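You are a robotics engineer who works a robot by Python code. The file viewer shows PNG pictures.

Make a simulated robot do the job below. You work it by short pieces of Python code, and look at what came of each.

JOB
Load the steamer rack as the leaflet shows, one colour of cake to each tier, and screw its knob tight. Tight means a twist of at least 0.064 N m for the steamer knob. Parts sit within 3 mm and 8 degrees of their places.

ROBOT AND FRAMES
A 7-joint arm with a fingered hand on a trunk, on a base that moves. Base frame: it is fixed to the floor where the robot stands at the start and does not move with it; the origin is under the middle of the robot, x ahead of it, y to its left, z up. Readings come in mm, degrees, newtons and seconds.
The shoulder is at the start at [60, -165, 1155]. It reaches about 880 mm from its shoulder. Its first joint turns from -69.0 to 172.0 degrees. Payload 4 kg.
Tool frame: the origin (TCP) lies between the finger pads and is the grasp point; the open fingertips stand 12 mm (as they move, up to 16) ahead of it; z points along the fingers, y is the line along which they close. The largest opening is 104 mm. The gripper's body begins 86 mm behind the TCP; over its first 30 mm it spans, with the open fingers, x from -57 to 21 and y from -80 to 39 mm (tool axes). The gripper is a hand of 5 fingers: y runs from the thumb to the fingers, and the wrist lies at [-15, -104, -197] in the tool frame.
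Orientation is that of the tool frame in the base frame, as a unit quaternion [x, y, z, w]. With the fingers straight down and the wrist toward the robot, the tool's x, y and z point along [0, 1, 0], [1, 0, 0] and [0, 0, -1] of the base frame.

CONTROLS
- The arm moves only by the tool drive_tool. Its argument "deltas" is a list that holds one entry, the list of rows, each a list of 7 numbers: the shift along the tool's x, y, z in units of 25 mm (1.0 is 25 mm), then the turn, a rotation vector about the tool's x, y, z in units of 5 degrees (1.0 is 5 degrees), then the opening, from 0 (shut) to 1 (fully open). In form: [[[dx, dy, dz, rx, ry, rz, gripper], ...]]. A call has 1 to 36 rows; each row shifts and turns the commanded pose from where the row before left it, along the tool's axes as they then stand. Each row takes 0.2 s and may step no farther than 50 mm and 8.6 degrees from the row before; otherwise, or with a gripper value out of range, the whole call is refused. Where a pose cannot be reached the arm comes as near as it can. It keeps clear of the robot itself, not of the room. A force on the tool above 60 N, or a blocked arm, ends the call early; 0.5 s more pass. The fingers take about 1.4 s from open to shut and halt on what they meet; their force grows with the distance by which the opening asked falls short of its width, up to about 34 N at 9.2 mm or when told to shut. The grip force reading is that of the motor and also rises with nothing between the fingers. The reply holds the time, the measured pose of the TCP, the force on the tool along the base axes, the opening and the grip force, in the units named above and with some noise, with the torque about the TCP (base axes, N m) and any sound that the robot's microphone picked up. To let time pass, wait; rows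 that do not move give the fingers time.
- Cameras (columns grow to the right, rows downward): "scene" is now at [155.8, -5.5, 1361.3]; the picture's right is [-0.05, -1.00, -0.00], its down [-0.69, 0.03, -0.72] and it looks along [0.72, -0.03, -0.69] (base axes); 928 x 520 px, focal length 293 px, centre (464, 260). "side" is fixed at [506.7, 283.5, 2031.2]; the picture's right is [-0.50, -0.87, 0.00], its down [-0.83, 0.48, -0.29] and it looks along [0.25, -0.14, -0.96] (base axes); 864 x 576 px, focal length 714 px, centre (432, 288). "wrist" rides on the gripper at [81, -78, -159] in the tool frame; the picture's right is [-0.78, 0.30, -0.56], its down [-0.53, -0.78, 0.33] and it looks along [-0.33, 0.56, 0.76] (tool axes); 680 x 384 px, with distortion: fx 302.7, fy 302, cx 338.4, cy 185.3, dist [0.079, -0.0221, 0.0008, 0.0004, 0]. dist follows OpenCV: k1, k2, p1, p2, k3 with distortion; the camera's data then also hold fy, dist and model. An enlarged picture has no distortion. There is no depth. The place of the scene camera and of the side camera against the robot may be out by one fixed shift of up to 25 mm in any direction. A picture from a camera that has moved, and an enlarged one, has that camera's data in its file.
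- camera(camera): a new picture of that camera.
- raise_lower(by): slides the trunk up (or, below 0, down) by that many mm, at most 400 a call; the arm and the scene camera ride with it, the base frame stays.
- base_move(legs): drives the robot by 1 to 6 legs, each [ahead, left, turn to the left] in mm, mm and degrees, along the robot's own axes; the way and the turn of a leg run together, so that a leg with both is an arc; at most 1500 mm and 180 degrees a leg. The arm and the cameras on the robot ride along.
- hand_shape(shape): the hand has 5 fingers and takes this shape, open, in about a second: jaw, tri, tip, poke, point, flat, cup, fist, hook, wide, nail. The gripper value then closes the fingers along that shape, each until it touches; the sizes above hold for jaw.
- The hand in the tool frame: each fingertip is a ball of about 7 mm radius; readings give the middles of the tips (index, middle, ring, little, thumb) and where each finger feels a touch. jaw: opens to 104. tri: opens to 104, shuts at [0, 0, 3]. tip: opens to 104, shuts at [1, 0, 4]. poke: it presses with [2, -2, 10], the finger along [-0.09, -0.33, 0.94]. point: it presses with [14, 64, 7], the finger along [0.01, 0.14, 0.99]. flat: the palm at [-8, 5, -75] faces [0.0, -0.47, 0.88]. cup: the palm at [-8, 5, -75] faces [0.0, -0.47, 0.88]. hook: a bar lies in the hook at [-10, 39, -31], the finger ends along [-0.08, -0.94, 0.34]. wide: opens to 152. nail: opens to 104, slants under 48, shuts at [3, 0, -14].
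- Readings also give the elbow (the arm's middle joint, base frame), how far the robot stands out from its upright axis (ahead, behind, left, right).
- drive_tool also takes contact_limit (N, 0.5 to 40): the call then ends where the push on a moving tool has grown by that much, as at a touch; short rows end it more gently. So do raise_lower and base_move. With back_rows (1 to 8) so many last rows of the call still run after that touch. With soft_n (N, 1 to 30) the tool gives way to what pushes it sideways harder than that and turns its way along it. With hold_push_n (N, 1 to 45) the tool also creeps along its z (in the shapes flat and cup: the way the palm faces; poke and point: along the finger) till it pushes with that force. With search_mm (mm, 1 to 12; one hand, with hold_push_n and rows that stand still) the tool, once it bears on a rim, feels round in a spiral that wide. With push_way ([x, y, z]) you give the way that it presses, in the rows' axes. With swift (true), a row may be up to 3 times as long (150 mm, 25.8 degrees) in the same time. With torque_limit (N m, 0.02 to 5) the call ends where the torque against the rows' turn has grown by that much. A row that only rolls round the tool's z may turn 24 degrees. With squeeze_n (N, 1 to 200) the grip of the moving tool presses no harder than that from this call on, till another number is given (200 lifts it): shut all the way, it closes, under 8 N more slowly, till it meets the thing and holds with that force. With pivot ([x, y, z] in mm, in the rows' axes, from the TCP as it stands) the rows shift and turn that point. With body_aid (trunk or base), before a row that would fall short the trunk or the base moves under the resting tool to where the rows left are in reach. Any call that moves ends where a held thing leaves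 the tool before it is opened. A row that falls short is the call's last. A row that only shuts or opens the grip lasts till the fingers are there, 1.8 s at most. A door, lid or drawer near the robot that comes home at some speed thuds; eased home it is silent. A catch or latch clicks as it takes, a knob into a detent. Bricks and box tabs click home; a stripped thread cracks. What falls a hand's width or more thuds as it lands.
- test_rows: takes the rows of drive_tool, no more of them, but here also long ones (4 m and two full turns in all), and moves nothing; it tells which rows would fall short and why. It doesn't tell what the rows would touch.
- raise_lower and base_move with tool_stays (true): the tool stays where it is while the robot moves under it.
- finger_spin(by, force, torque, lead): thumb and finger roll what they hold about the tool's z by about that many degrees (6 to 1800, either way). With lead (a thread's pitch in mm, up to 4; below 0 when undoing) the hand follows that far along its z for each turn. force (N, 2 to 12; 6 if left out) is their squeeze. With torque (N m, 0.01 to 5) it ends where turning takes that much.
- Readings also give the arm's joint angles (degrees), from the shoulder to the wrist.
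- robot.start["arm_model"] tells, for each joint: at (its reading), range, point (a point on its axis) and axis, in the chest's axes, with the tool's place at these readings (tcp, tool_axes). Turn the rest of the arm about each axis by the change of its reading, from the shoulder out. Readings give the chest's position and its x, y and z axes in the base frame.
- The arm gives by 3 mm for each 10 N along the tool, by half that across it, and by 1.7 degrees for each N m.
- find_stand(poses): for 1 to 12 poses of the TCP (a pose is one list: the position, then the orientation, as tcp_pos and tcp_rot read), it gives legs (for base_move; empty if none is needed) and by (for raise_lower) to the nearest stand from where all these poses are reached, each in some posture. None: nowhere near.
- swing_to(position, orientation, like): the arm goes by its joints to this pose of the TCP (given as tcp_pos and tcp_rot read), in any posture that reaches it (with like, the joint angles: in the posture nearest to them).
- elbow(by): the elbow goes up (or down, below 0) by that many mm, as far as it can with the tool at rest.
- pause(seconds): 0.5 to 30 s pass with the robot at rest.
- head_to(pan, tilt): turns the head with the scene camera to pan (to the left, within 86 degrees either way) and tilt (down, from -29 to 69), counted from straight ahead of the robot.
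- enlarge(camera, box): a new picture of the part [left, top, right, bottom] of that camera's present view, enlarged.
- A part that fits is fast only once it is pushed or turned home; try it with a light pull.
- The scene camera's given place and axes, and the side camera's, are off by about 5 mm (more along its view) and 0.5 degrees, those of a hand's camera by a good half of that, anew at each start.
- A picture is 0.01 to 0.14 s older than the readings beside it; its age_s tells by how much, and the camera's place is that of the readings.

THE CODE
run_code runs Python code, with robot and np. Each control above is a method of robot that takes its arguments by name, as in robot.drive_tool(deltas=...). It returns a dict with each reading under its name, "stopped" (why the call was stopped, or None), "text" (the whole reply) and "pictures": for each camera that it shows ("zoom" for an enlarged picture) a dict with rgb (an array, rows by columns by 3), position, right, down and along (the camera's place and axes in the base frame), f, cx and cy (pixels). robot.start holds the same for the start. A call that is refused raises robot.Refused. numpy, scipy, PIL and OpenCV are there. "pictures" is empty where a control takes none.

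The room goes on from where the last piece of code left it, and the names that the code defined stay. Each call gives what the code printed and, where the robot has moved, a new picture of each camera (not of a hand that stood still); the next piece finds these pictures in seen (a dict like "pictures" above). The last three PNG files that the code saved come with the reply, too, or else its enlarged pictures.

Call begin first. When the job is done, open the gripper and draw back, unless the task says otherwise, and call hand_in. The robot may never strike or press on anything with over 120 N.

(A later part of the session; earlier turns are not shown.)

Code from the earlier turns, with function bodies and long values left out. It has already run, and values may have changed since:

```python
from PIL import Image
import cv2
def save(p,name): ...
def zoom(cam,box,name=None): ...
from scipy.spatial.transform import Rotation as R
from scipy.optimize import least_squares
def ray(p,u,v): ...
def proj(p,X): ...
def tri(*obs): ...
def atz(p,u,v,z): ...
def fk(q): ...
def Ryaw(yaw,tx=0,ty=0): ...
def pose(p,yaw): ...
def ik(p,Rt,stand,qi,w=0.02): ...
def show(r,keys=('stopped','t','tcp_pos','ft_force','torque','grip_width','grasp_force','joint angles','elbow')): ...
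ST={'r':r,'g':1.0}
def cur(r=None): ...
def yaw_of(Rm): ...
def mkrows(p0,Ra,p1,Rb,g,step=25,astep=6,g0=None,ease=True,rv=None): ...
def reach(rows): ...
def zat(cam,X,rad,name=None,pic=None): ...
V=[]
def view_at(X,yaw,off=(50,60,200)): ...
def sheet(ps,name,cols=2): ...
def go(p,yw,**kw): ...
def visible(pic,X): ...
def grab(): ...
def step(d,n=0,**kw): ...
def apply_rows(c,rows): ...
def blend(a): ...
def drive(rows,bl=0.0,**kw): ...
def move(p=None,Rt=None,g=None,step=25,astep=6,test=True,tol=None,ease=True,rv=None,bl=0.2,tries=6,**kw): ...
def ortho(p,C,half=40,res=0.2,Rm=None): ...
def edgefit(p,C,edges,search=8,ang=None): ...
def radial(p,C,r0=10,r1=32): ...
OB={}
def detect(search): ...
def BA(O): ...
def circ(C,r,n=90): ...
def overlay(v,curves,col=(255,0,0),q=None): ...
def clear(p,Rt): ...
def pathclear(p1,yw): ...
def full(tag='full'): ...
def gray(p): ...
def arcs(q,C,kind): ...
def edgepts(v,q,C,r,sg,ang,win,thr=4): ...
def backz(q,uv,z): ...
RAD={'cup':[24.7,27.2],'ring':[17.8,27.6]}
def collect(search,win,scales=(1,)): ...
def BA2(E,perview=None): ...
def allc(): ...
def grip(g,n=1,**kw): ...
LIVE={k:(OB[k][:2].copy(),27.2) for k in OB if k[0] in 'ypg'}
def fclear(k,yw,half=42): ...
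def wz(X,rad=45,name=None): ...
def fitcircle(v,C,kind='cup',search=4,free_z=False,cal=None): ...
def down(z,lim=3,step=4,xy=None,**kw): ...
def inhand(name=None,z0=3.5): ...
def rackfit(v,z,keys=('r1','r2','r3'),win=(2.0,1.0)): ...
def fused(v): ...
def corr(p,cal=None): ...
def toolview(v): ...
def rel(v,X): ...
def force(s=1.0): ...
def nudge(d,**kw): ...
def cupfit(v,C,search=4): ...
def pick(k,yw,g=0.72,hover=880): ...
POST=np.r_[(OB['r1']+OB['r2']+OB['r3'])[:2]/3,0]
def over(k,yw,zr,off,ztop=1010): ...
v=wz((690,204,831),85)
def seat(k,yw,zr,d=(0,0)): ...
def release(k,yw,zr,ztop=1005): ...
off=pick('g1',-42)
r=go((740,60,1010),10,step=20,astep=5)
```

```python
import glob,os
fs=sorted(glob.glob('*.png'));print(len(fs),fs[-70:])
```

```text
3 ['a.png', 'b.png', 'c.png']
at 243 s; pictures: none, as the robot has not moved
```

```python
print(os.getcwd(),os.listdir('.'))
z=zoom('scene',[590,150,730,240],'a.png');z['cam']='scene'
s2=zoom('side',[560,140,740,260],'b.png');s2['cam']='side'
for k in ('B1','B2','B3'):
    c=edgefit(corr(s2),OB[k]+[-23,-17,0],[(19.3,1),(29.1,-1)],10);print(k,c,c[0]-OB[k])
hub=(OB['B1']+OB['B2']+OB['B3'])/3
for nm,p,yw in [('g1',(834,-198.5,832),-42)]:
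    print(nm,Ryaw(yw).T@(np.r_[hub[:2],847]-p),[Ryaw(yw).T@(OB[k]-p) for k in ('B1','B2','B3')])
print(ST['r']['text'])
```

```text
/workdir/runs/start0 ['now.json', '.link', '.new', 'a.png', '.mark', 'c.png', '.shown', 'printed.txt', 'pics', 'b.png']
B1 (array([ 727.24, -273.95,  809.81]), 3.415900627046983) [-24.95 -15.15   0.  ]
B2 (array([ 714.48, -352.6 ,  809.81]), 3.1011909644024778) [-26.5 -14.9   0. ]
B3 (array([ 789.  , -324.64,  809.81]), 3.140903913837432) [-26.3  -16.75   0.  ]
g1 [-119.68   20.96  -15.  ] [array([-99.55, -20.45,  22.19]), array([-165.69,   24.02,   22.19]), array([-93.8 ,  59.3 ,  22.19])]
t: 243.4
tcp_pos: [742.1, 60.6, 1010.2]
tcp_rot: [0.643, 0.766, -0.002, -0.001]
ft_force: [-0.2, -0.1, -1.3]
torque: [-0.02, 0.01, -0.01]
grip_width: 46.9
grasp_force: 5.7
shape: tri
fingertips: [[9.2, 29.5, 4.1], [-9.5, 28.9, 4.2], [-24.3, -5.2, -65.1], [-36.9, -6.0, -69.9], [-0.3, -33.3, 2.7]]
touch: [[7.5, 25.1, 2.9], [-6.8, 24.5, 3.1], -, -, [-1.5, -29.0, 3.5]]
joint angles: [118.1, 56.3, -113.0, 119.4, -107.6, 61.4, -120.9]
elbow: [456.6, -233.8, 1241.3]
joints allow a turn about the tool's z of: [320.0, -30.0]
trunk travel left (down, up): [-649.0, 261.0]
robot x, y, heading: [214.3, 205.3, 0.3]
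stands out: [592.0, 240.0, 240.0, 515.0]
chest position: [217.1, 202.4, 1151.6]
chest axes: [[1.0, 0.0017, -0.0023], [-0.0017, 1.0, 0.0029], [0.0023, -0.0029, 1.0]]
head pan, tilt: [-10.0, 58.0]
at 243 s; pictures: a.png, b.png
```

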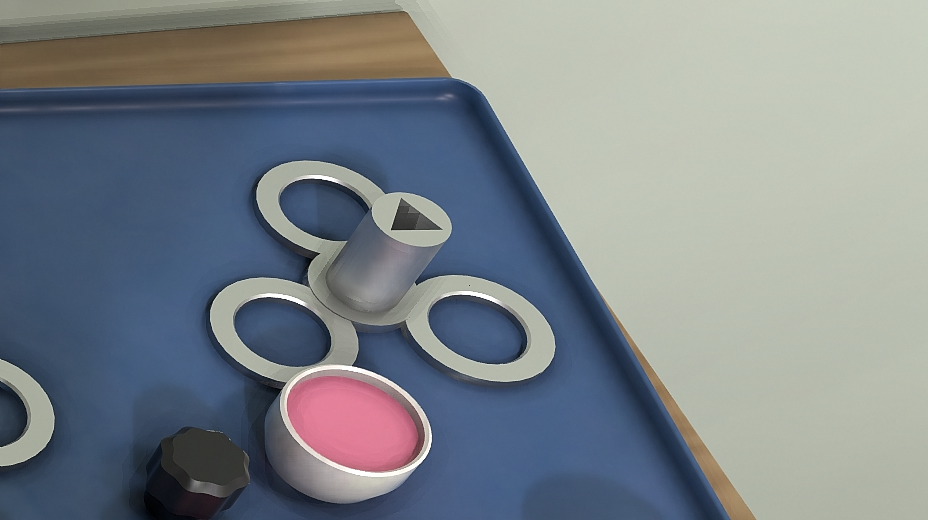

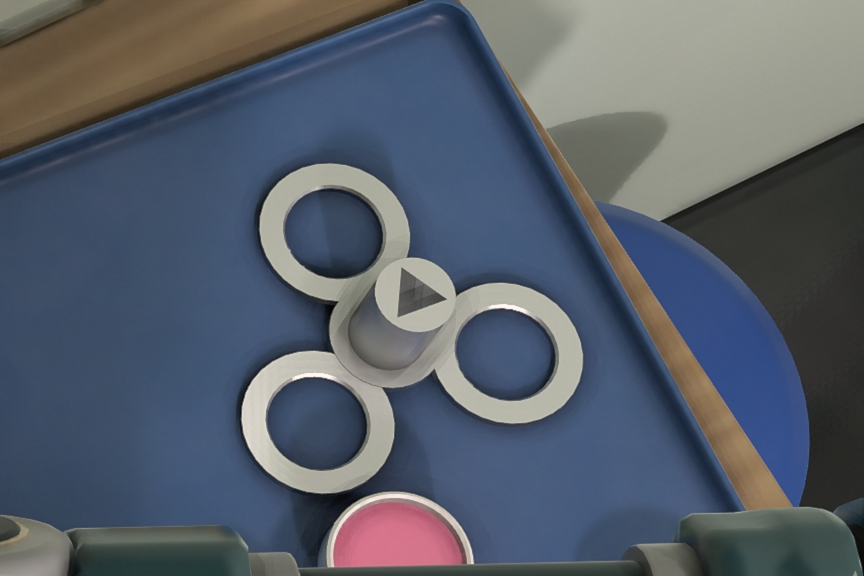

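```python
fs=sorted(os.listdir('pics'));print(len(fs),fs[-60:])
```

```text
448 ['310_wrist.json', '310_wrist.png', '311_zoom.json', '311_zoom.png', '319_wrist.json', '319_wrist.png', '320_zoom.json', '320_zoom.png', '321_scene.json', '321_scene.png', '321_side.json', '321_side.png', '321_wrist.json', '321_wrist.png', '328_wrist.json', '328_wrist.png', '329_zoom.json', '329_zoom.png', '332_wrist.json', '332_wrist.png', '333_zoom.json', '333_zoom.png', '334_scene.json', '334_scene.png', '334_side.json', '334_side.png', '334_wrist.json', '334_wrist.png', '335_wrist.json', '335_wrist.png', '336_zoom.json', '336_zoom.png', '345_wrist.json', '345_wrist.png', '346_zoom.json', '346_zoom.png', '349_scene.json', '349_scene.png', '349_side.json', '349_side.png', '349_wrist.json', '349_wrist.png', '360_wrist.json', '360_wrist.png', '361_zoom.json', '361_zoom.png', '369_wrist.json', '369_wrist.png', '370_zoom.json', '370_zoom.png', '378_scene.json', '378_scene.png', '378_side.json', '378_side.png', '378_wrist.json', '378_wrist.png', '379_zoom.json', '379_zoom.png', '380_zoom.json', '380_zoom.png']
at 243 s; pictures: none, as the robot has not moved
```

```python
import json
ims=[]
for n in ('360_wrist','369_wrist'):
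    im=np.array(Image.open(f'pics/{n}.png').convert('RGB'));ims.append(im);print(open(f'pics/{n}.json').read()[:400])
for n in ('349_side','378_side'):
    im=np.array(Image.open(f'pics/{n}.png').convert('RGB'))[120:312,430:770];ims.append(cv2.resize(im,None,fx=2,fy=2))
sheet(ims,'a.png')
```

```text
{"position": [831.0, -85.9, 1026.5], "right": [-0.2965, -0.7776, 0.5544], "down": [-0.9353, 0.119, -0.3332], "along": [0.1932, -0.6173, -0.7626], "f": 302.7, "cx": 338.4, "cy": 185.3, "fy": 302.0, "dist": [0.079, -0.0221, 0.0008, 0.0004, 0], "model": "radial", "age_s": 0.024}
{"position": [832.5, -86.4, 1046.7], "right": [-0.3029, -0.7763, 0.5527], "down": [-0.9344, 0.1278, -0.3326], "along": [0.1876, -0.6172, -0.7641], "f": 302.7, "cx": 338.4, "cy": 185.3, "fy": 302.0, "dist": [0.079, -0.0221, 0.0008, 0.0004, 0], "model": "radial", "age_s": 0.038}
at 243 s; pictures: a.png
```

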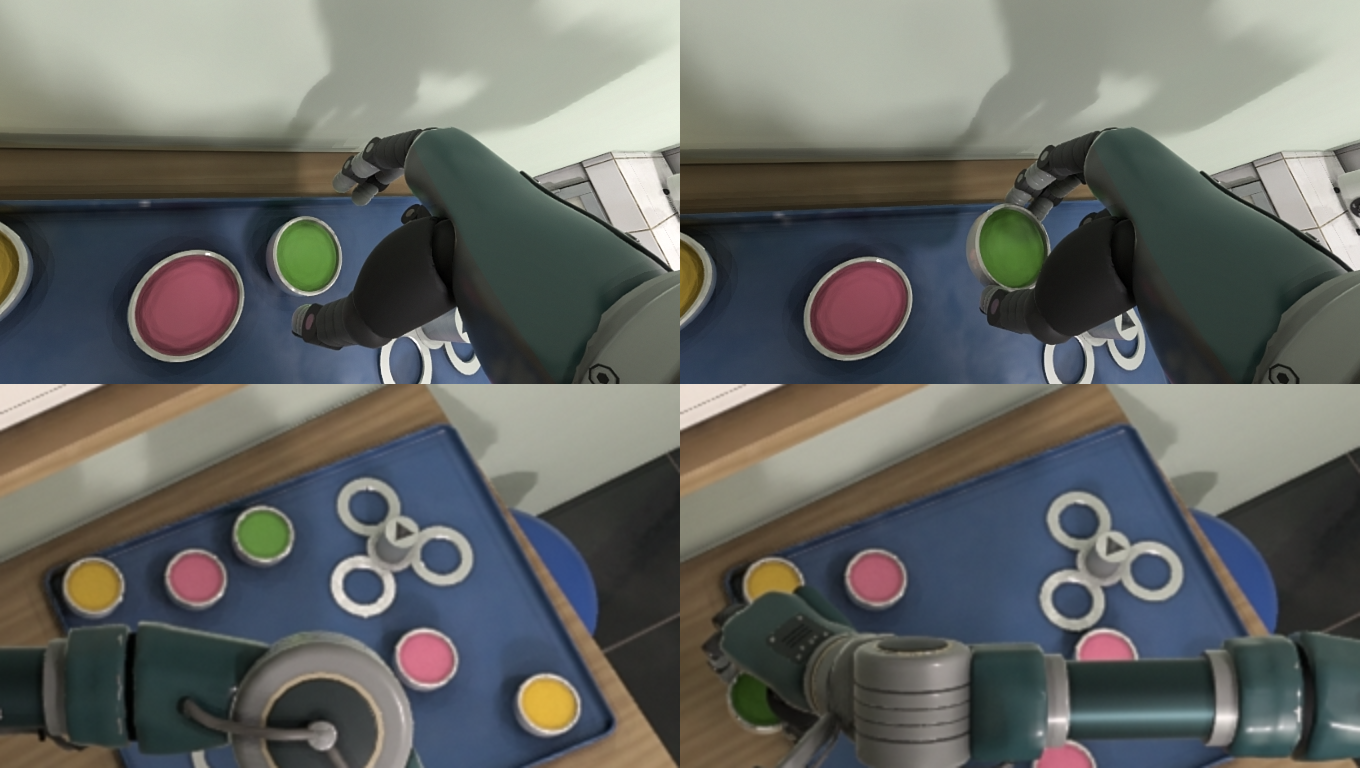

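```python
p=json.load(open('pics/360_wrist.json'));p={k:(np.array(v_) if isinstance(v_,list) else v_) for k,v_ in p.items()}
print('old',proj(p,OB['B1']),'new',proj(p,OB['B1']+[-25,-15,0]),'seen about (405,362)')
for k in ('B1','B2','B3'): OB[k]=edgefit(corr(s2),OB[k]+[-25,-15,0],[(19.3,1),(29.1,-1)],5)[0]
LIVE['hubB']=((OB['B1']+OB['B2']+OB['B3'])[:2]/3,14.5)
off=over('r1',48,830.2,off)
v=wz((690,204,831),85);print(rackfit(v,830.2,('r1',)))
```

```text
old [[383.75 335.73]] new [[406.   359.86]] seen about (405,362)
in hand [-1.33 -0.68 -1.79] tilt [1.75 0.04] score 2.3 67 0.18
{'stopped': None, 'tcp_pos': [732.1, 184.5, 896.1], 'ft_force': [-0.3, -1.1, -0.4], 'joint angles': [101.0, 42.2, -113.8, 111.8, -108.1, 38.3, -148.4], 'elbow': [537.4, -173.5, 1189.8]}
(array([ 0.56, -0.64]), 45, 0.33)
at 251 s; pictures: scene, wrist, side, 384_zoom.png, 388_zoom.png
```

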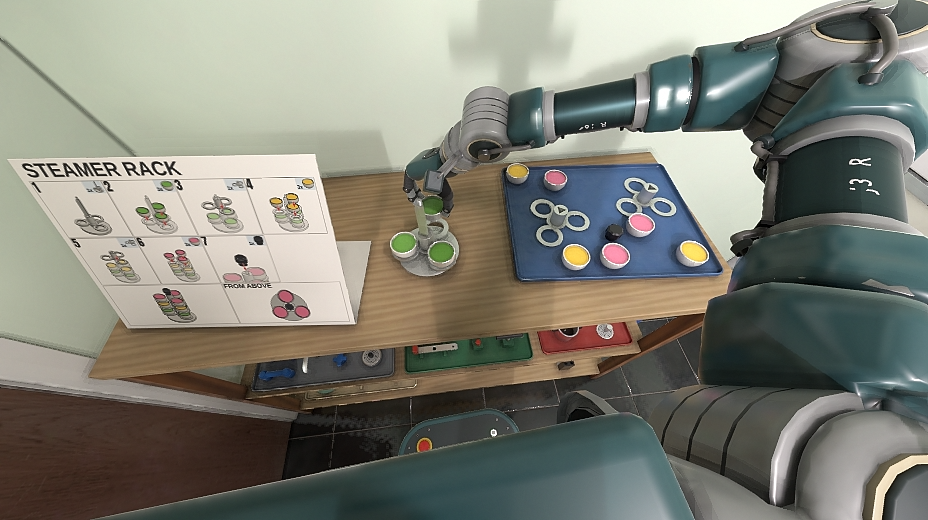

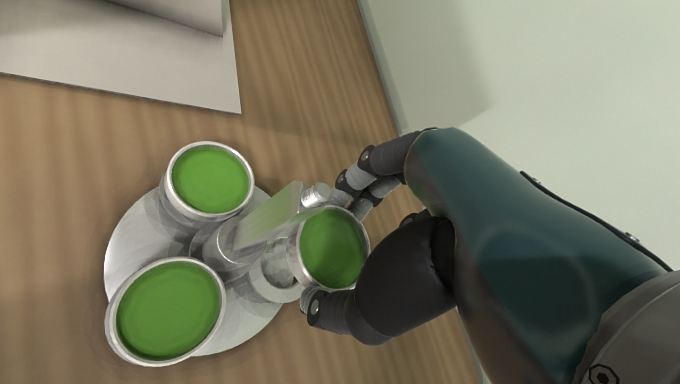

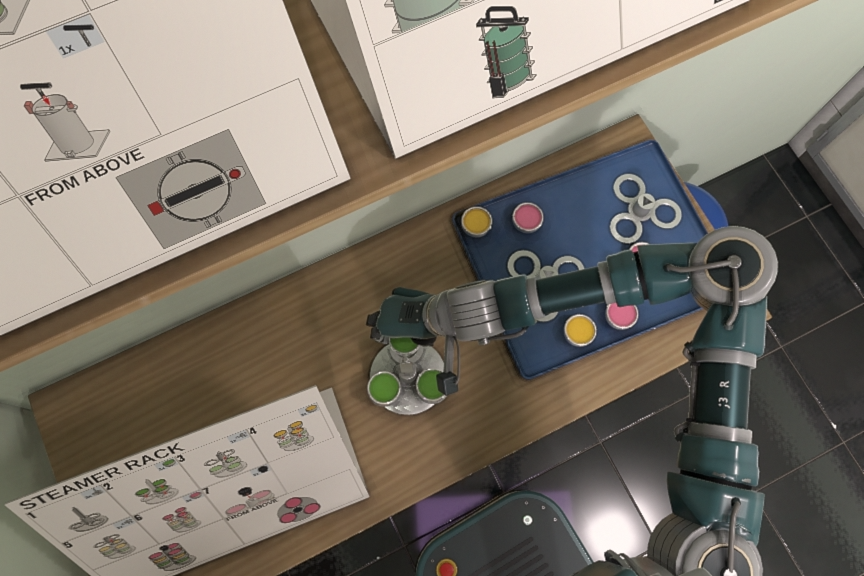

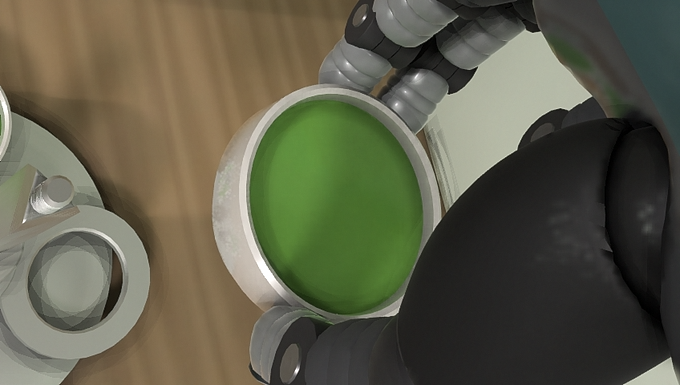

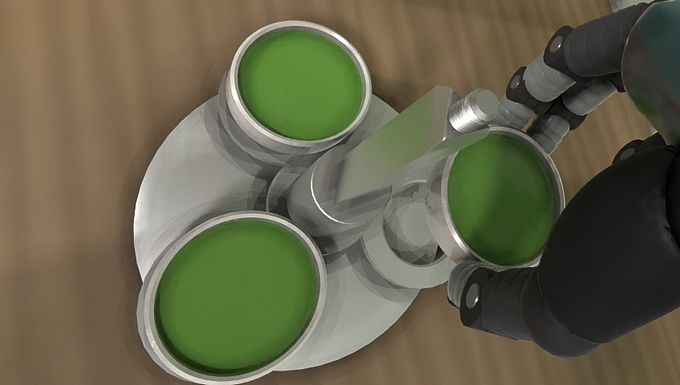

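```python
def seat(k,yw,zr,off,d=(0,0)):
    o2=inhand();C=OB[k]
    if np.linalg.norm(o2-off)<2.5: off=(off+o2)/2
    else: print('in-hand differs',o2,off);assert np.linalg.norm(o2-off)<5
    t=(C-Ryaw(yw)@off)[:2]+d;zt=zr+21.8+off[2]
    r=move(np.r_[t,zt+12],yw,step=8,contact_limit=4)
    assert not r['stopped']
    r=down(zt-2,2.0,step=1.5);F=force(0.6);print('zt',round(zt,1),'at',cur()[0],F)
    for i in range(3):
        if cur()[0][2]<zt+1.0 or F[2]>2: break
        h=F[:2]*0.4 if np.linalg.norm(F[:2])>1 else np.zeros(2)
        nudge(np.r_[np.clip(h,-0.8,0.8),-0.8]);F=force(0.6);print('  ',cur()[0],F)
    assert cur()[0][2]<zt+3.5
seat('r1',48,830.2,off,(0.3,-0.3));release('r1',48,830.2)
r=go((720,60,1010),0)
r=go((720,-40,960),-50)
zat('scene',(689,204,900),100,'b.png');
```

```text
in hand [-1.89 -0.43 -1.49] tilt [ 1.1  -0.27] score 1.89 63 0.11
zt 850.4 at [730.8 186.6 848.8] [0.7 0.9 0.5]
{'stopped': None, 'ft_force': [0.6, -0.5, -0.6], 'grip_width': 71.2}
seated (array([730.21, 183.9 , 852.08,   0.43,  -0.03]), 2.64, 69, 0.03) vs [730.07 183.44] 852.0
at 272 s; pictures: scene, wrist, side, a.png, b.png
```

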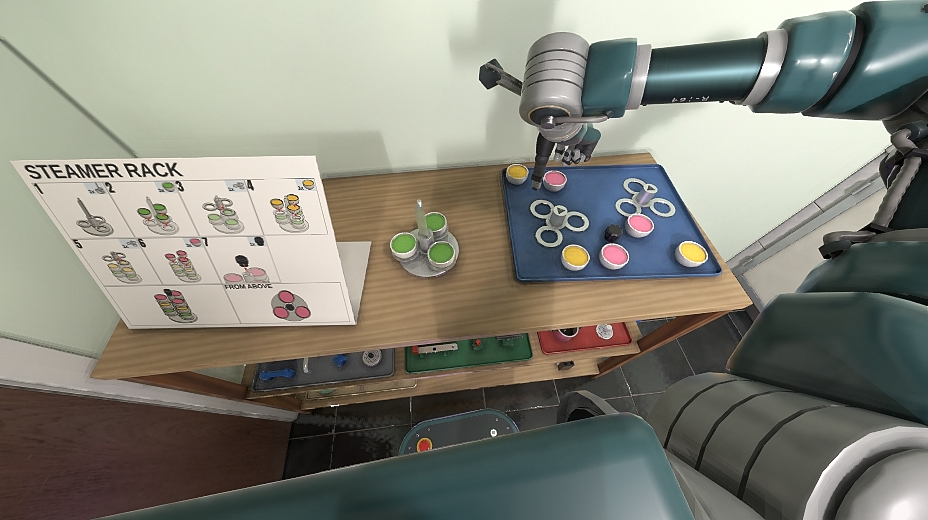

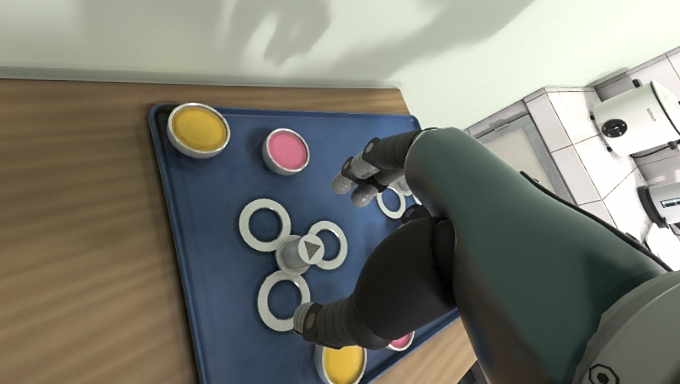

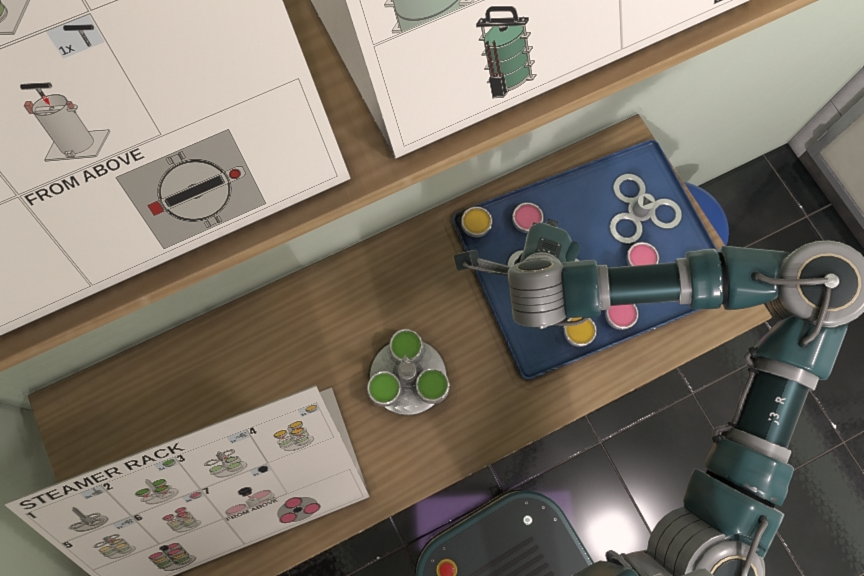

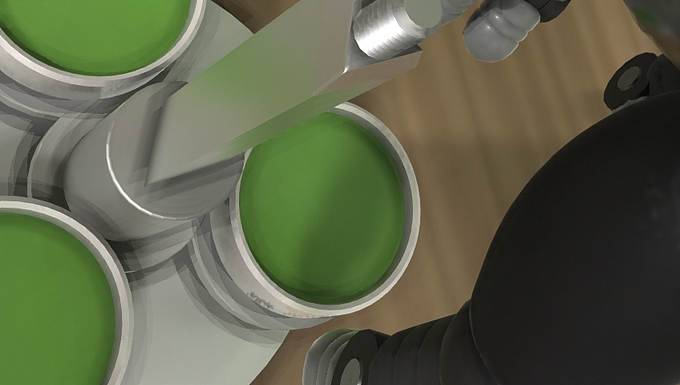

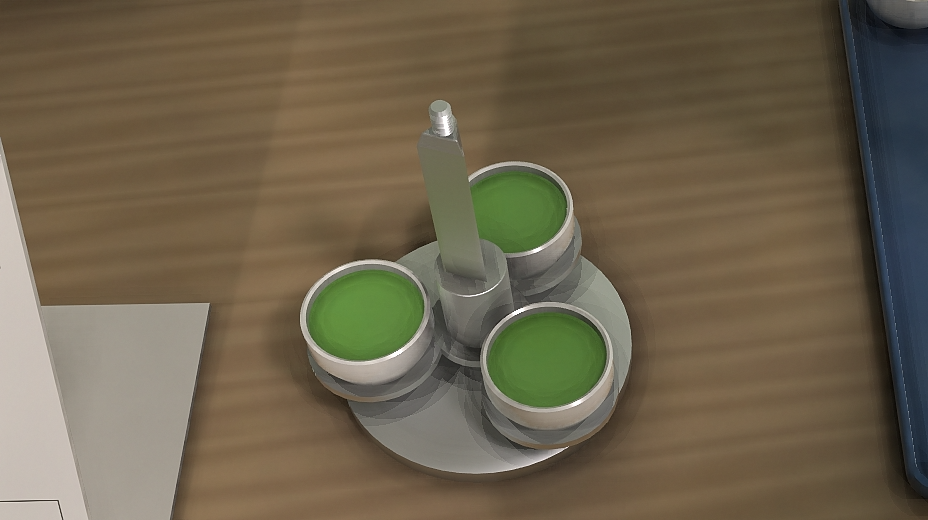

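```python
hubA=(OB['A1']+OB['A2']+OB['A3'])/3
r=go(np.r_[hubA[:2],880],-56,g=0.5);show(r)
vA=wz(np.r_[hubA[:2],830],75);vA2=wz(np.r_[hubA[:2],845],26)
print(rackfit(vA,809.8,('A1','A2','A3')))
q=corr(vA2)
for z in (843,845,847,849,851):
    c,s=edgefit(q,np.r_[hubA[:2],z],[(14.5,-1)],3);print(z,c-hubA,s,radial(q,c,8,18))
sheet([overlay(vA,allc()),vA2],'a.png')
print(tri((corr(V[0]),337,204),(corr(V[2]),351,152),(corr(V[3]),442,160),(corr(V[12]),431,113)))
zs=zat('scene',(689,204,930),45,'b.png')
zs2=zat('side',(689+20,204+10,950),22,'c.png')
```

```text
{'stopped': None, 't': 273.2, 'tcp_pos': [717.9, -91.6, 879.9], 'ft_force': [-0.2, 0.0, 0.7], 'torque': [0.01, -0.05, -0.01], 'grip_width': 51.6, 'grasp_force': 0.0, 'joint angles': [107.0, 59.3, -124.8, 117.1, -125.9, 84.8, -60.0], 'elbow': [457.8, -243.6, 1195.3]}
(array([-0.18, -0.45]), 182, 0.26)
843 [-1.15 -2.6  33.19] 1.1671217881717904 (np.float64(11.4), np.float64(16.3))
845 [-1.3  -3.1  35.19] 1.4912524749402465 (np.float64(17.6), np.float64(14.5))
847 [-0.55 -1.35 37.19] 1.6805550098640343 (np.float64(17.4), np.float64(15.0))
849 [-0.35 -0.2  39.19] 2.19566606183166 (np.float64(17.1), np.float64(14.9))
851 [-0.1   0.85 41.19] 2.472369681923646 (np.float64(17.0), np.float64(14.7))
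(array([689.09, 204.48, 961.5 ]), [0.7, 0.4, 0.8, 1.2])
at 273 s; pictures: scene, wrist, side, a.png, b.png, c.png
```

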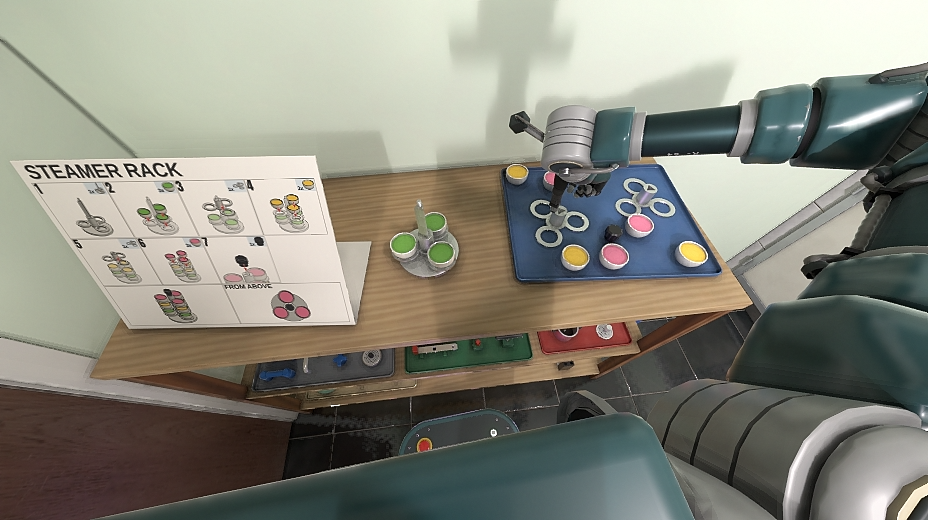

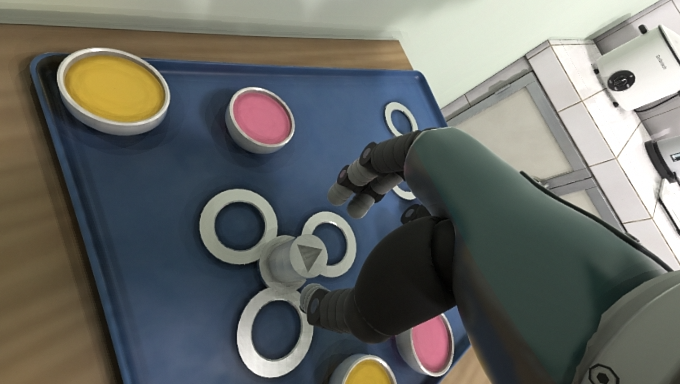

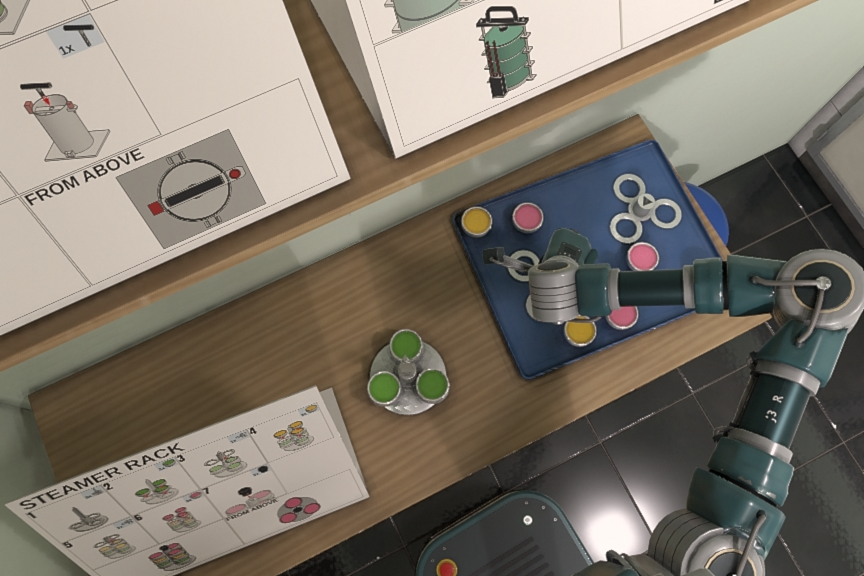

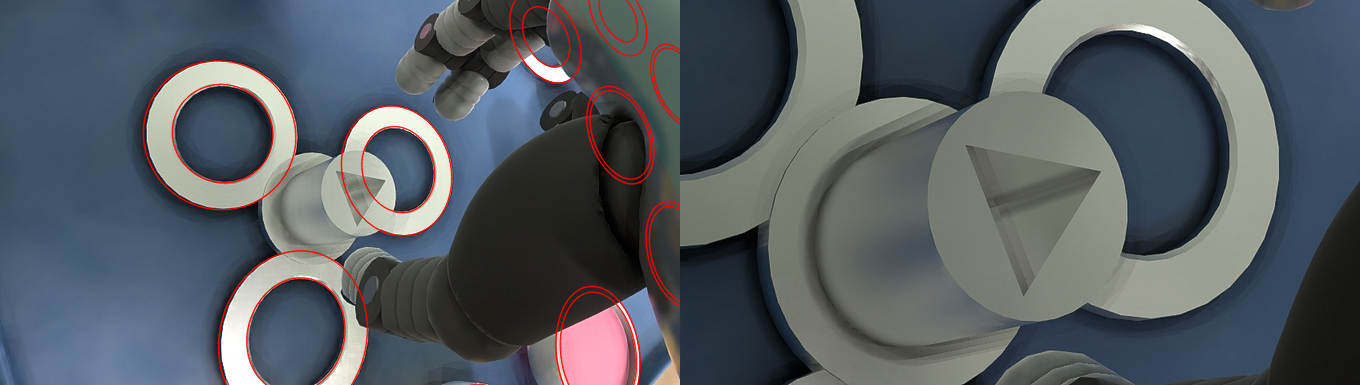

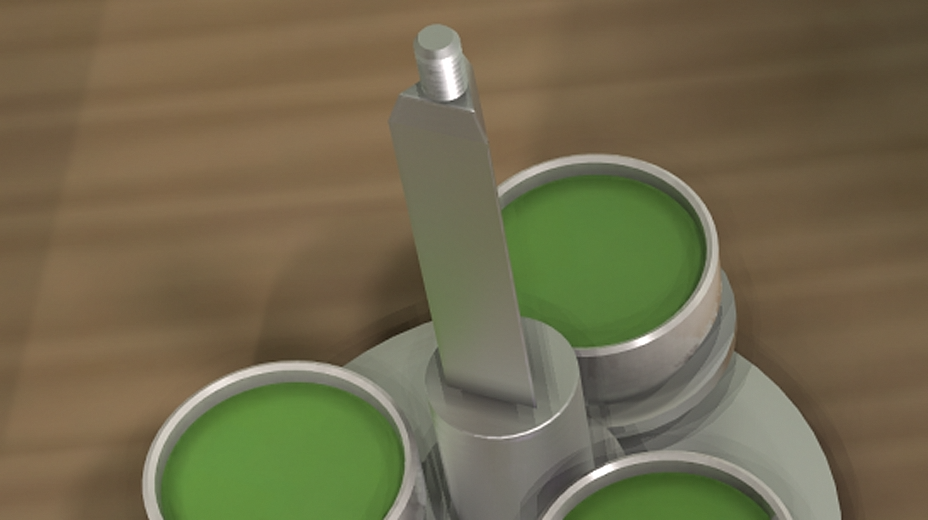

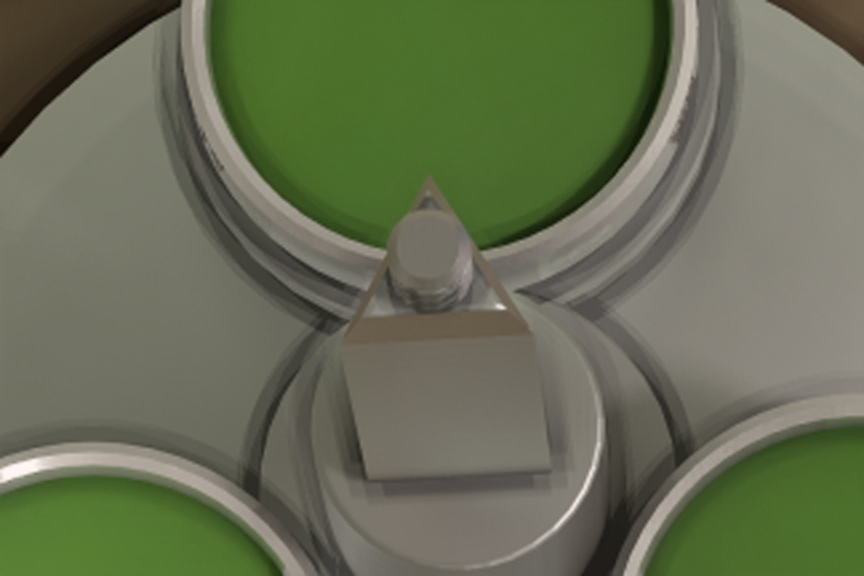

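```python
q=corr(vA2);T3=backz(q,np.array([[286,145],[421,171],[344,296.]]),849.8);c=T3.mean(0)
print(c,hubA,[(round(np.linalg.norm(t-c),1),round(np.degrees(np.arctan2(*(t-c)[[1,0]])),1)) for t in T3])
print([round(np.degrees(np.arctan2(*(OB[k]-hubA)[[1,0]])),1) for k in ('A1','A2','A3')],[round(np.degrees(np.arctan2(*(OB[k]-POST)[[1,0]])),1) for k in ('r1','r2','r3')])
q=corr(zs2);T3=backz(q,np.array([[430,176],[344,338],[529,331.]]),943);c=T3.mean(0)
print(c,[(round(np.linalg.norm(t-c),1),round(np.degrees(np.arctan2(*(t-c)[[1,0]])),1)) for t in T3])
q=corr(zs)
def zonaxis(q,uv,xy):
    o,d=ray(q,*uv);t=((np.array(xy)-o[:2])@d[:2])/(d[:2]@d[:2]);return (o+t*d).round(1)
print('stud top',zonaxis(q,(437,41),POST[:2]))
u=lambda a,r_:POST[:2]+r_*np.array([np.cos(np.radians(a)),np.sin(np.radians(a))])
print('tri top',zonaxis(q,(402,94),u(93.2,8)),zonaxis(q,(474,112),u(-146.7,8)),'chamfer',zonaxis(q,(390,124),u(93.2,10.5)),zonaxis(q,(486,143),u(-146.7,10.5)),'hub top',zonaxis(q,(536,405),u(-146.7,10.5)),zonaxis(q,(497,437),u(180,15)))
```

```text
[716.27 -91.59 849.8 ] [716.5  -91.65 809.81] [(np.float64(11.8), np.float64(22.0)), (np.float64(11.7), np.float64(-97.7)), (np.float64(11.8), np.float64(142.3))]
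[np.float64(142.2), np.float64(-97.9), np.float64(22.1)] [np.float64(-26.7), np.float64(93.2), np.float64(-146.7)]
[689.19 203.44 943.  ] [(np.float64(10.3), np.float64(-27.1)), (np.float64(10.2), np.float64(92.5)), (np.float64(10.3), np.float64(-147.8))]
stud top [689.1 203.6 961.6]
tri top [688.7 211.2 950.5] [682.4 199.4 950.5] chamfer [688.5 214.3 943.7] [680.3 198.3 944.8] hub top [680.3 198.  869.4] [674.  206.1 869.6]
at 273 s; pictures: none, as the robot has not moved
```

```python
RR=45.9
def tier_curves(x):
    Rm=R.from_rotvec(np.radians([x[4],x[5],0])).as_matrix()@R.from_euler('z',x[3],degrees=True).as_matrix()
    out=[]
    for a in (0,120,240):
        c=RR*np.array([np.cos(np.radians(a)),np.sin(np.radians(a)),0])
        for r_ in RAD['ring']: out.append(x[:3]+circ(c,r_)@Rm.T)
    out.append(x[:3]+circ((0,0,40),14.9)@Rm.T)
    out.append(x[:3]+np.array([[11.8*np.cos(a),11.8*np.sin(a),40] for a in np.radians([0,120,240,0])])@Rm.T)
    return out
def sub(q,o,Rm):
    w=dict(q);w['position']=Rm.T@(q['position']-o)
    for k in ('right','down','along'): w[k]=Rm.T@q[k]
    return w
def tierfit(v,q,x0,wins=(3,1.5,0.8),thr=6):
    x=np.array(x0,float);ri,ro=RAD['ring']
    fr=lambda x:(x[:3],R.from_rotvec(np.radians([x[4],x[5],0])).as_matrix()@R.from_euler('z',x[3],degrees=True).as_matrix())
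    for w in wins:
        ql=sub(q,*fr(x));obs=[]
        for a in (0,120,240):
            c=RR*np.array([np.cos(np.radians(a)),np.sin(np.radians(a)),0]);far,near=arcs(ql,c,'ring')
            for r_,sg,an in ((ri,1,near),(ro,-1,far)):
                for s_ in (sg,):
                    uv=edgepts(v,ql,c,r_,s_,an,w,thr=thr)
                    if len(uv): obs.append((uv,c,r_))
        c=np.array([0,0,40.]);far,near=arcs(ql,c,'ring')
        uv=edgepts(v,ql,c,14.9,-1,np.arange(0,360,6),w,thr=thr)
        if len(uv): obs.append((uv,c,14.9))
        def f(x):
            ql=sub(q,*fr(x))
            return np.concatenate([np.linalg.norm(backz(ql,uv,c[2])[:,:2]-c[:2],axis=1)-r_ for uv,c,r_ in obs])
        s=least_squares(f,x,loss='cauchy',f_scale=0.25);x=s.x
    return x,len(s.fun),round(float(np.median(abs(s.fun))),2)
def tier_inhand(x0,name='a.png',**kw):
    p,Rm=cur();v=wz(p+[0,0,-28],82);q=toolview(v)
    x,n,e=tierfit(v,q,x0,**kw);print('tier in hand',x,n,e)
    save(overlay(v,tier_curves(x),q=q),name);return x,v
r=move(np.r_[hubA[:2],862],-56,step=8)
r=down(846,3);show(r)
r=grip(0.0,1,squeeze_n=7);r=grip(0.0,2);r=grip(0.0,3,squeeze_n=12);print(r['grip_width'],r['grasp_force'],r.get('touch'),r['ft_force'])
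r=move(np.r_[hubA[:2],900],-56,step=6);show(r)
# flipped tool frame: x = tool x, z up; its x axis points along yaw+90 in the base
xA,v=tier_inhand([0,0,-36,22.1-(-56+90),0,0])
```

```text
{'stopped': None, 't': 275.6, 'tcp_pos': [717.7, -90.8, 845.1], 'ft_force': [0.2, 0.7, 0.5], 'torque': [0.0, -0.02, -0.04], 'grip_width': 51.6, 'grasp_force': 0.0, 'joint angles': [99.8, 58.9, -122.6, 115.3, -130.4, 83.4, -58.1], 'elbow': [464.9, -244.7, 1179.2]}
20.7 12.4 [[7.9, 13.3, 3.3], [-5.7, 13.4, 3.7], None, None, [0.9, -14.7, 2.8]] [-0.2, -0.1, 0.1]
{'stopped': None, 't': 282.5, 'tcp_pos': [716.1, -91.4, 900.2], 'ft_force': [-0.4, 1.1, -1.8], 'torque': [-0.02, -0.02, 0.02], 'grip_width': 20.3, 'grasp_force': 11.9, 'joint angles': [105.6, 61.3, -119.2, 118.1, -125.2, 88.4, -63.0], 'elbow': [451.6, -252.2, 1191.9]}
tier in hand [ -1.35  -0.39 -38.12 -11.38   0.05   0.  ] 174 0.15
at 283 s; pictures: scene, wrist, side, a.png
```

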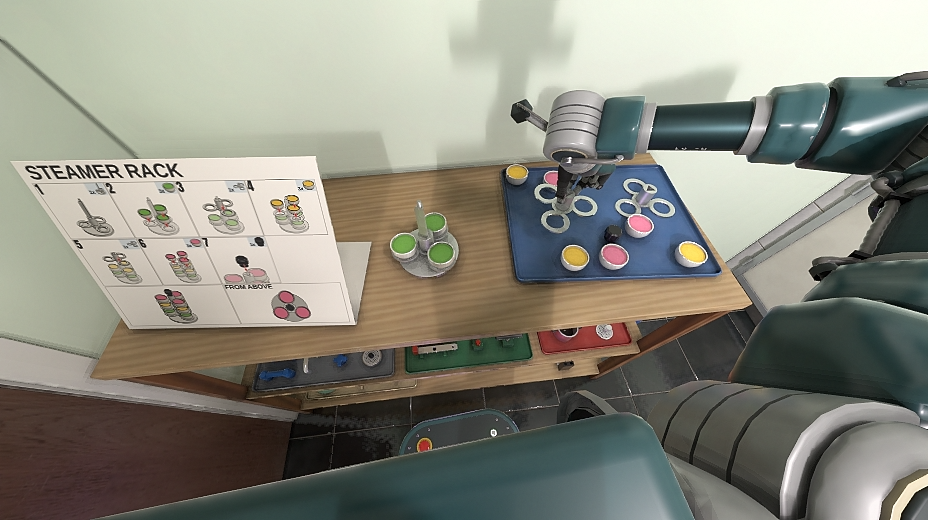

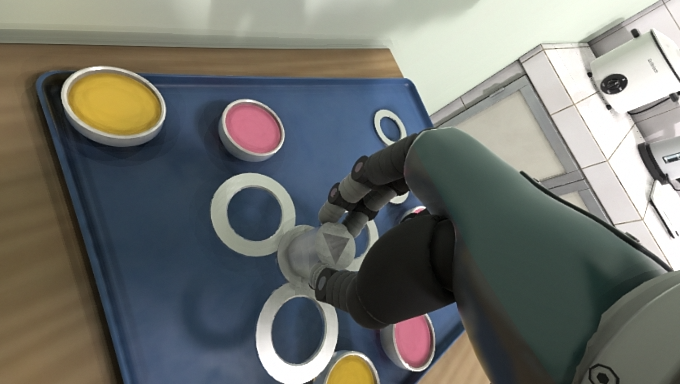

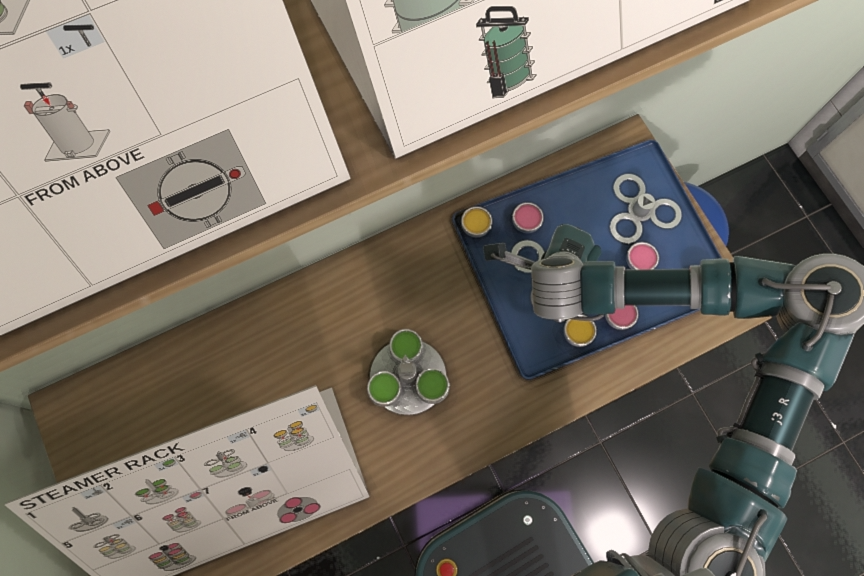

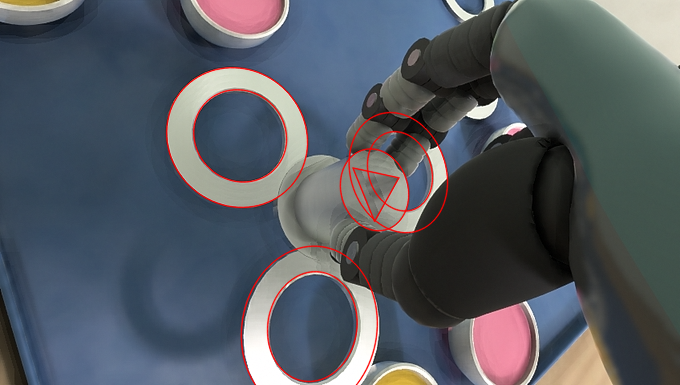

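```python
Fl=np.diag([1,-1,-1.])
def tier_target(x,ang,zb):
    """tool pose that puts the tier level, ring 0 at ang, its bottom centre on the post axis at height zb"""
    Rl=R.from_rotvec(np.radians([x[4],x[5],0])).as_matrix()@R.from_euler('z',x[3],degrees=True).as_matrix()
    Rw=R.from_euler('z',ang,degrees=True).as_matrix();Rf=Rw@Rl.T
    b=x[:3]+Rl@np.array([0,0,-4.5])
    return np.r_[POST[:2],zb]-Rf@b,Rf@Fl
r=go((720,-60,980),-30,step=20,astep=5)
r=go((710,60,1050),5,step=20,astep=5)
xA,v=tier_inhand(xA)
p,Rt=tier_target(xA,93.2,1010);print(p,yaw_of(Rt),clear(p,Rt),clear(p-[0,0,140],Rt))
r=go(p,Rt,step=15,astep=4);show(r)
xA,v=tier_inhand(xA,'b.png')
v=wz(np.r_[POST[:2],955],30);q=corr(v)
postc=[circ(np.r_[POST[:2],961.6],2.9),circ(np.r_[POST[:2],869.5],15)]+[np.array([np.r_[u(a,rr),z] for a in (-26.7,93.2,-146.7,-26.7)]) for rr,z in ((8,950.5),(10.3,944.3))]
save(overlay(v,postc),'c.png')
```

```text
tier in hand [ -0.84   0.25 -36.77 -13.24   0.76  -0.39] 176 0.15
[ 688.55  205.08 1051.26] 16.445184745502978 (110, 183, 191) (92, 183, 64)
{'stopped': None, 't': 290.4, 'tcp_pos': [689.8, 205.4, 1050.6], 'ft_force': [1.1, 0.9, -1.3], 'torque': [-0.01, -0.02, 0.0], 'grip_width': 20.4, 'grasp_force': 11.8, 'joint angles': [118.7, 36.7, -103.1, 123.2, -105.2, 69.5, -104.5], 'elbow': [526.1, -147.6, 1283.2]}
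tier in hand [ -1.28   0.39 -36.64 -11.98   0.58   0.13] 161 0.16
at 290 s; pictures: scene, wrist, side, a.png, b.png, c.png
```

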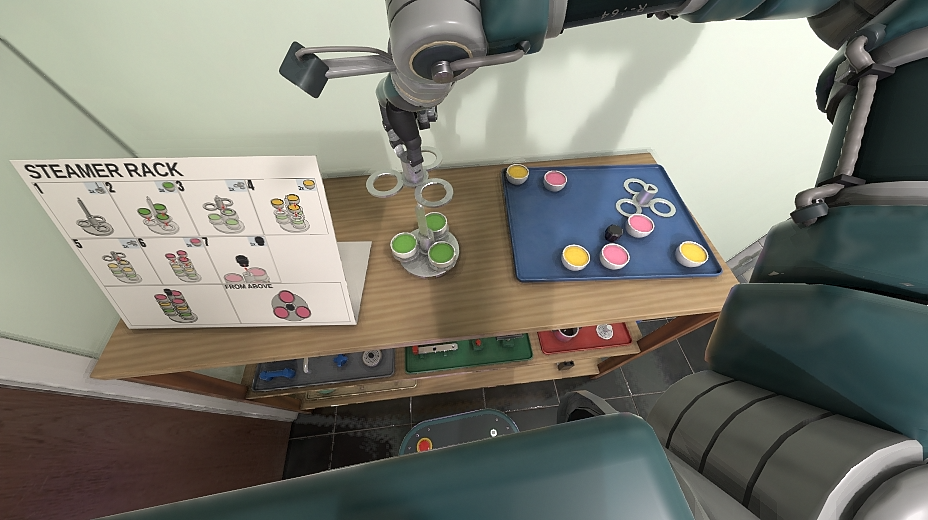

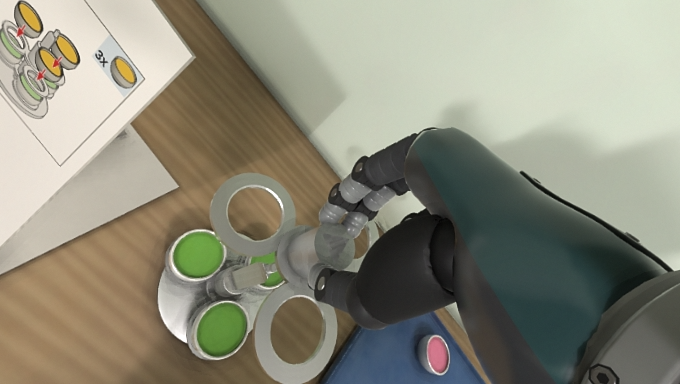

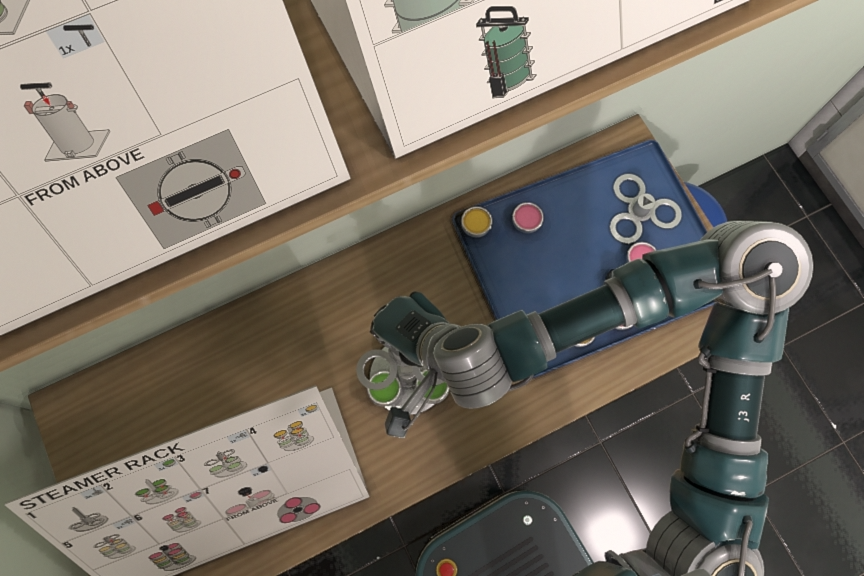

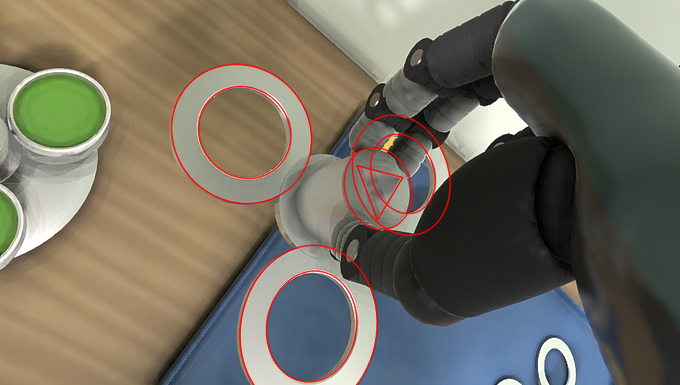

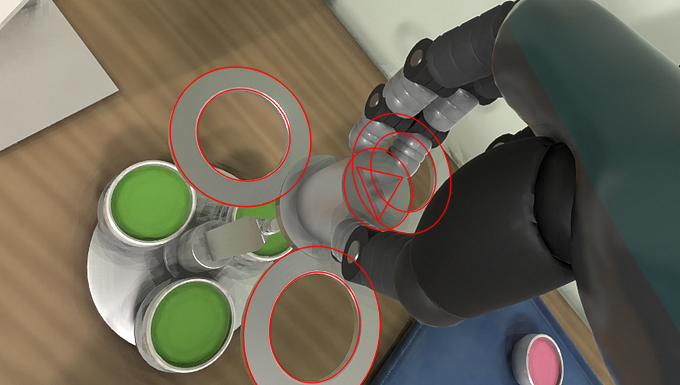

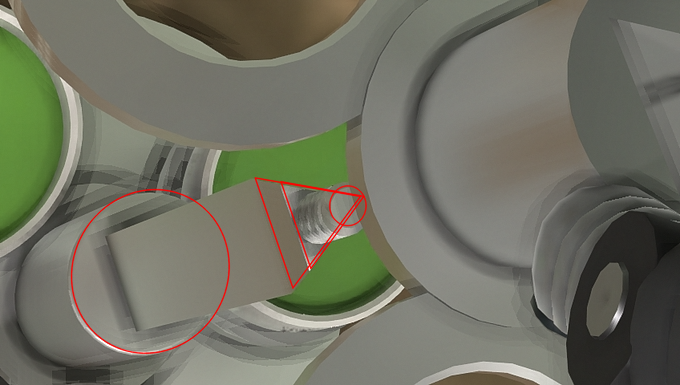

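```python
def rackrel(z=852,keys=('r2','r3')):
    v=wz(np.r_[POST[:2],z],70);out=[]
    for k in keys:
        c=cupfit(v,np.r_[OB[k][:2],z],3);out.append(c[0][:3]-np.r_[OB[k][:2],z]);print(k,out[-1],c[0][3:],c[1:])
    return np.mean(out,0),v
p,Rt=tier_target(xA,93.2,968);r=move(p,Rt,step=8,contact_limit=3);show(r,('stopped','tcp_pos','ft_force'))
xA,v=tier_inhand(xA,'b.png');d,v=rackrel();print(v['pose'][0],ST['cmd'][0],p)
p,Rt=tier_target(xA,93.2,964);r=move(p,Rt,step=8,contact_limit=3)
F0=force(0.6);print(F0)
p,Rt=tier_target(xA,93.2,935);r=move(p,Rt,step=1.5,ease=False,test=False,bl=0,contact_limit=3);show(r,('stopped','tcp_pos','ft_force','torque'));print(p)
print(force(0.6))
xA,v=tier_inhand(xA,'a.png');zat('scene',(689,204,950),70,'c.png');
```

```text
{'stopped': None, 'tcp_pos': [688.7, 205.3, 1008.9], 'ft_force': [-1.2, -0.6, -1.7]}
tier in hand [ -0.97  -0.45 -37.16 -12.98  -0.37   0.78] 162 0.19
r2 [-1.65 -0.    0.79] [ 1.63 -6.33] (2.57, 57, 0.16)
r3 [-0.45 -0.39 -2.05] [ 3.94 -2.26] (1.36, 34, 0.05)
[ 689.32  205.05 1009.27] [ 688.77  205.26 1009.09] [ 688.78  205.25 1009.14]
[ 0.  -0.1 -1.6]
{'stopped': None, 'tcp_pos': [688.9, 203.8, 975.1], 'ft_force': [0.5, 0.3, -1.9], 'torque': [0.0, 0.01, 0.02]}
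[688.75 204.48 976.68]
[-0.2 -0.3 -1.8]
tier in hand [ -1.02  -0.28 -37.45 -12.85   0.13  -0.21] 162 0.14
at 299 s; pictures: scene, wrist, side, b.png, a.png, c.png
```

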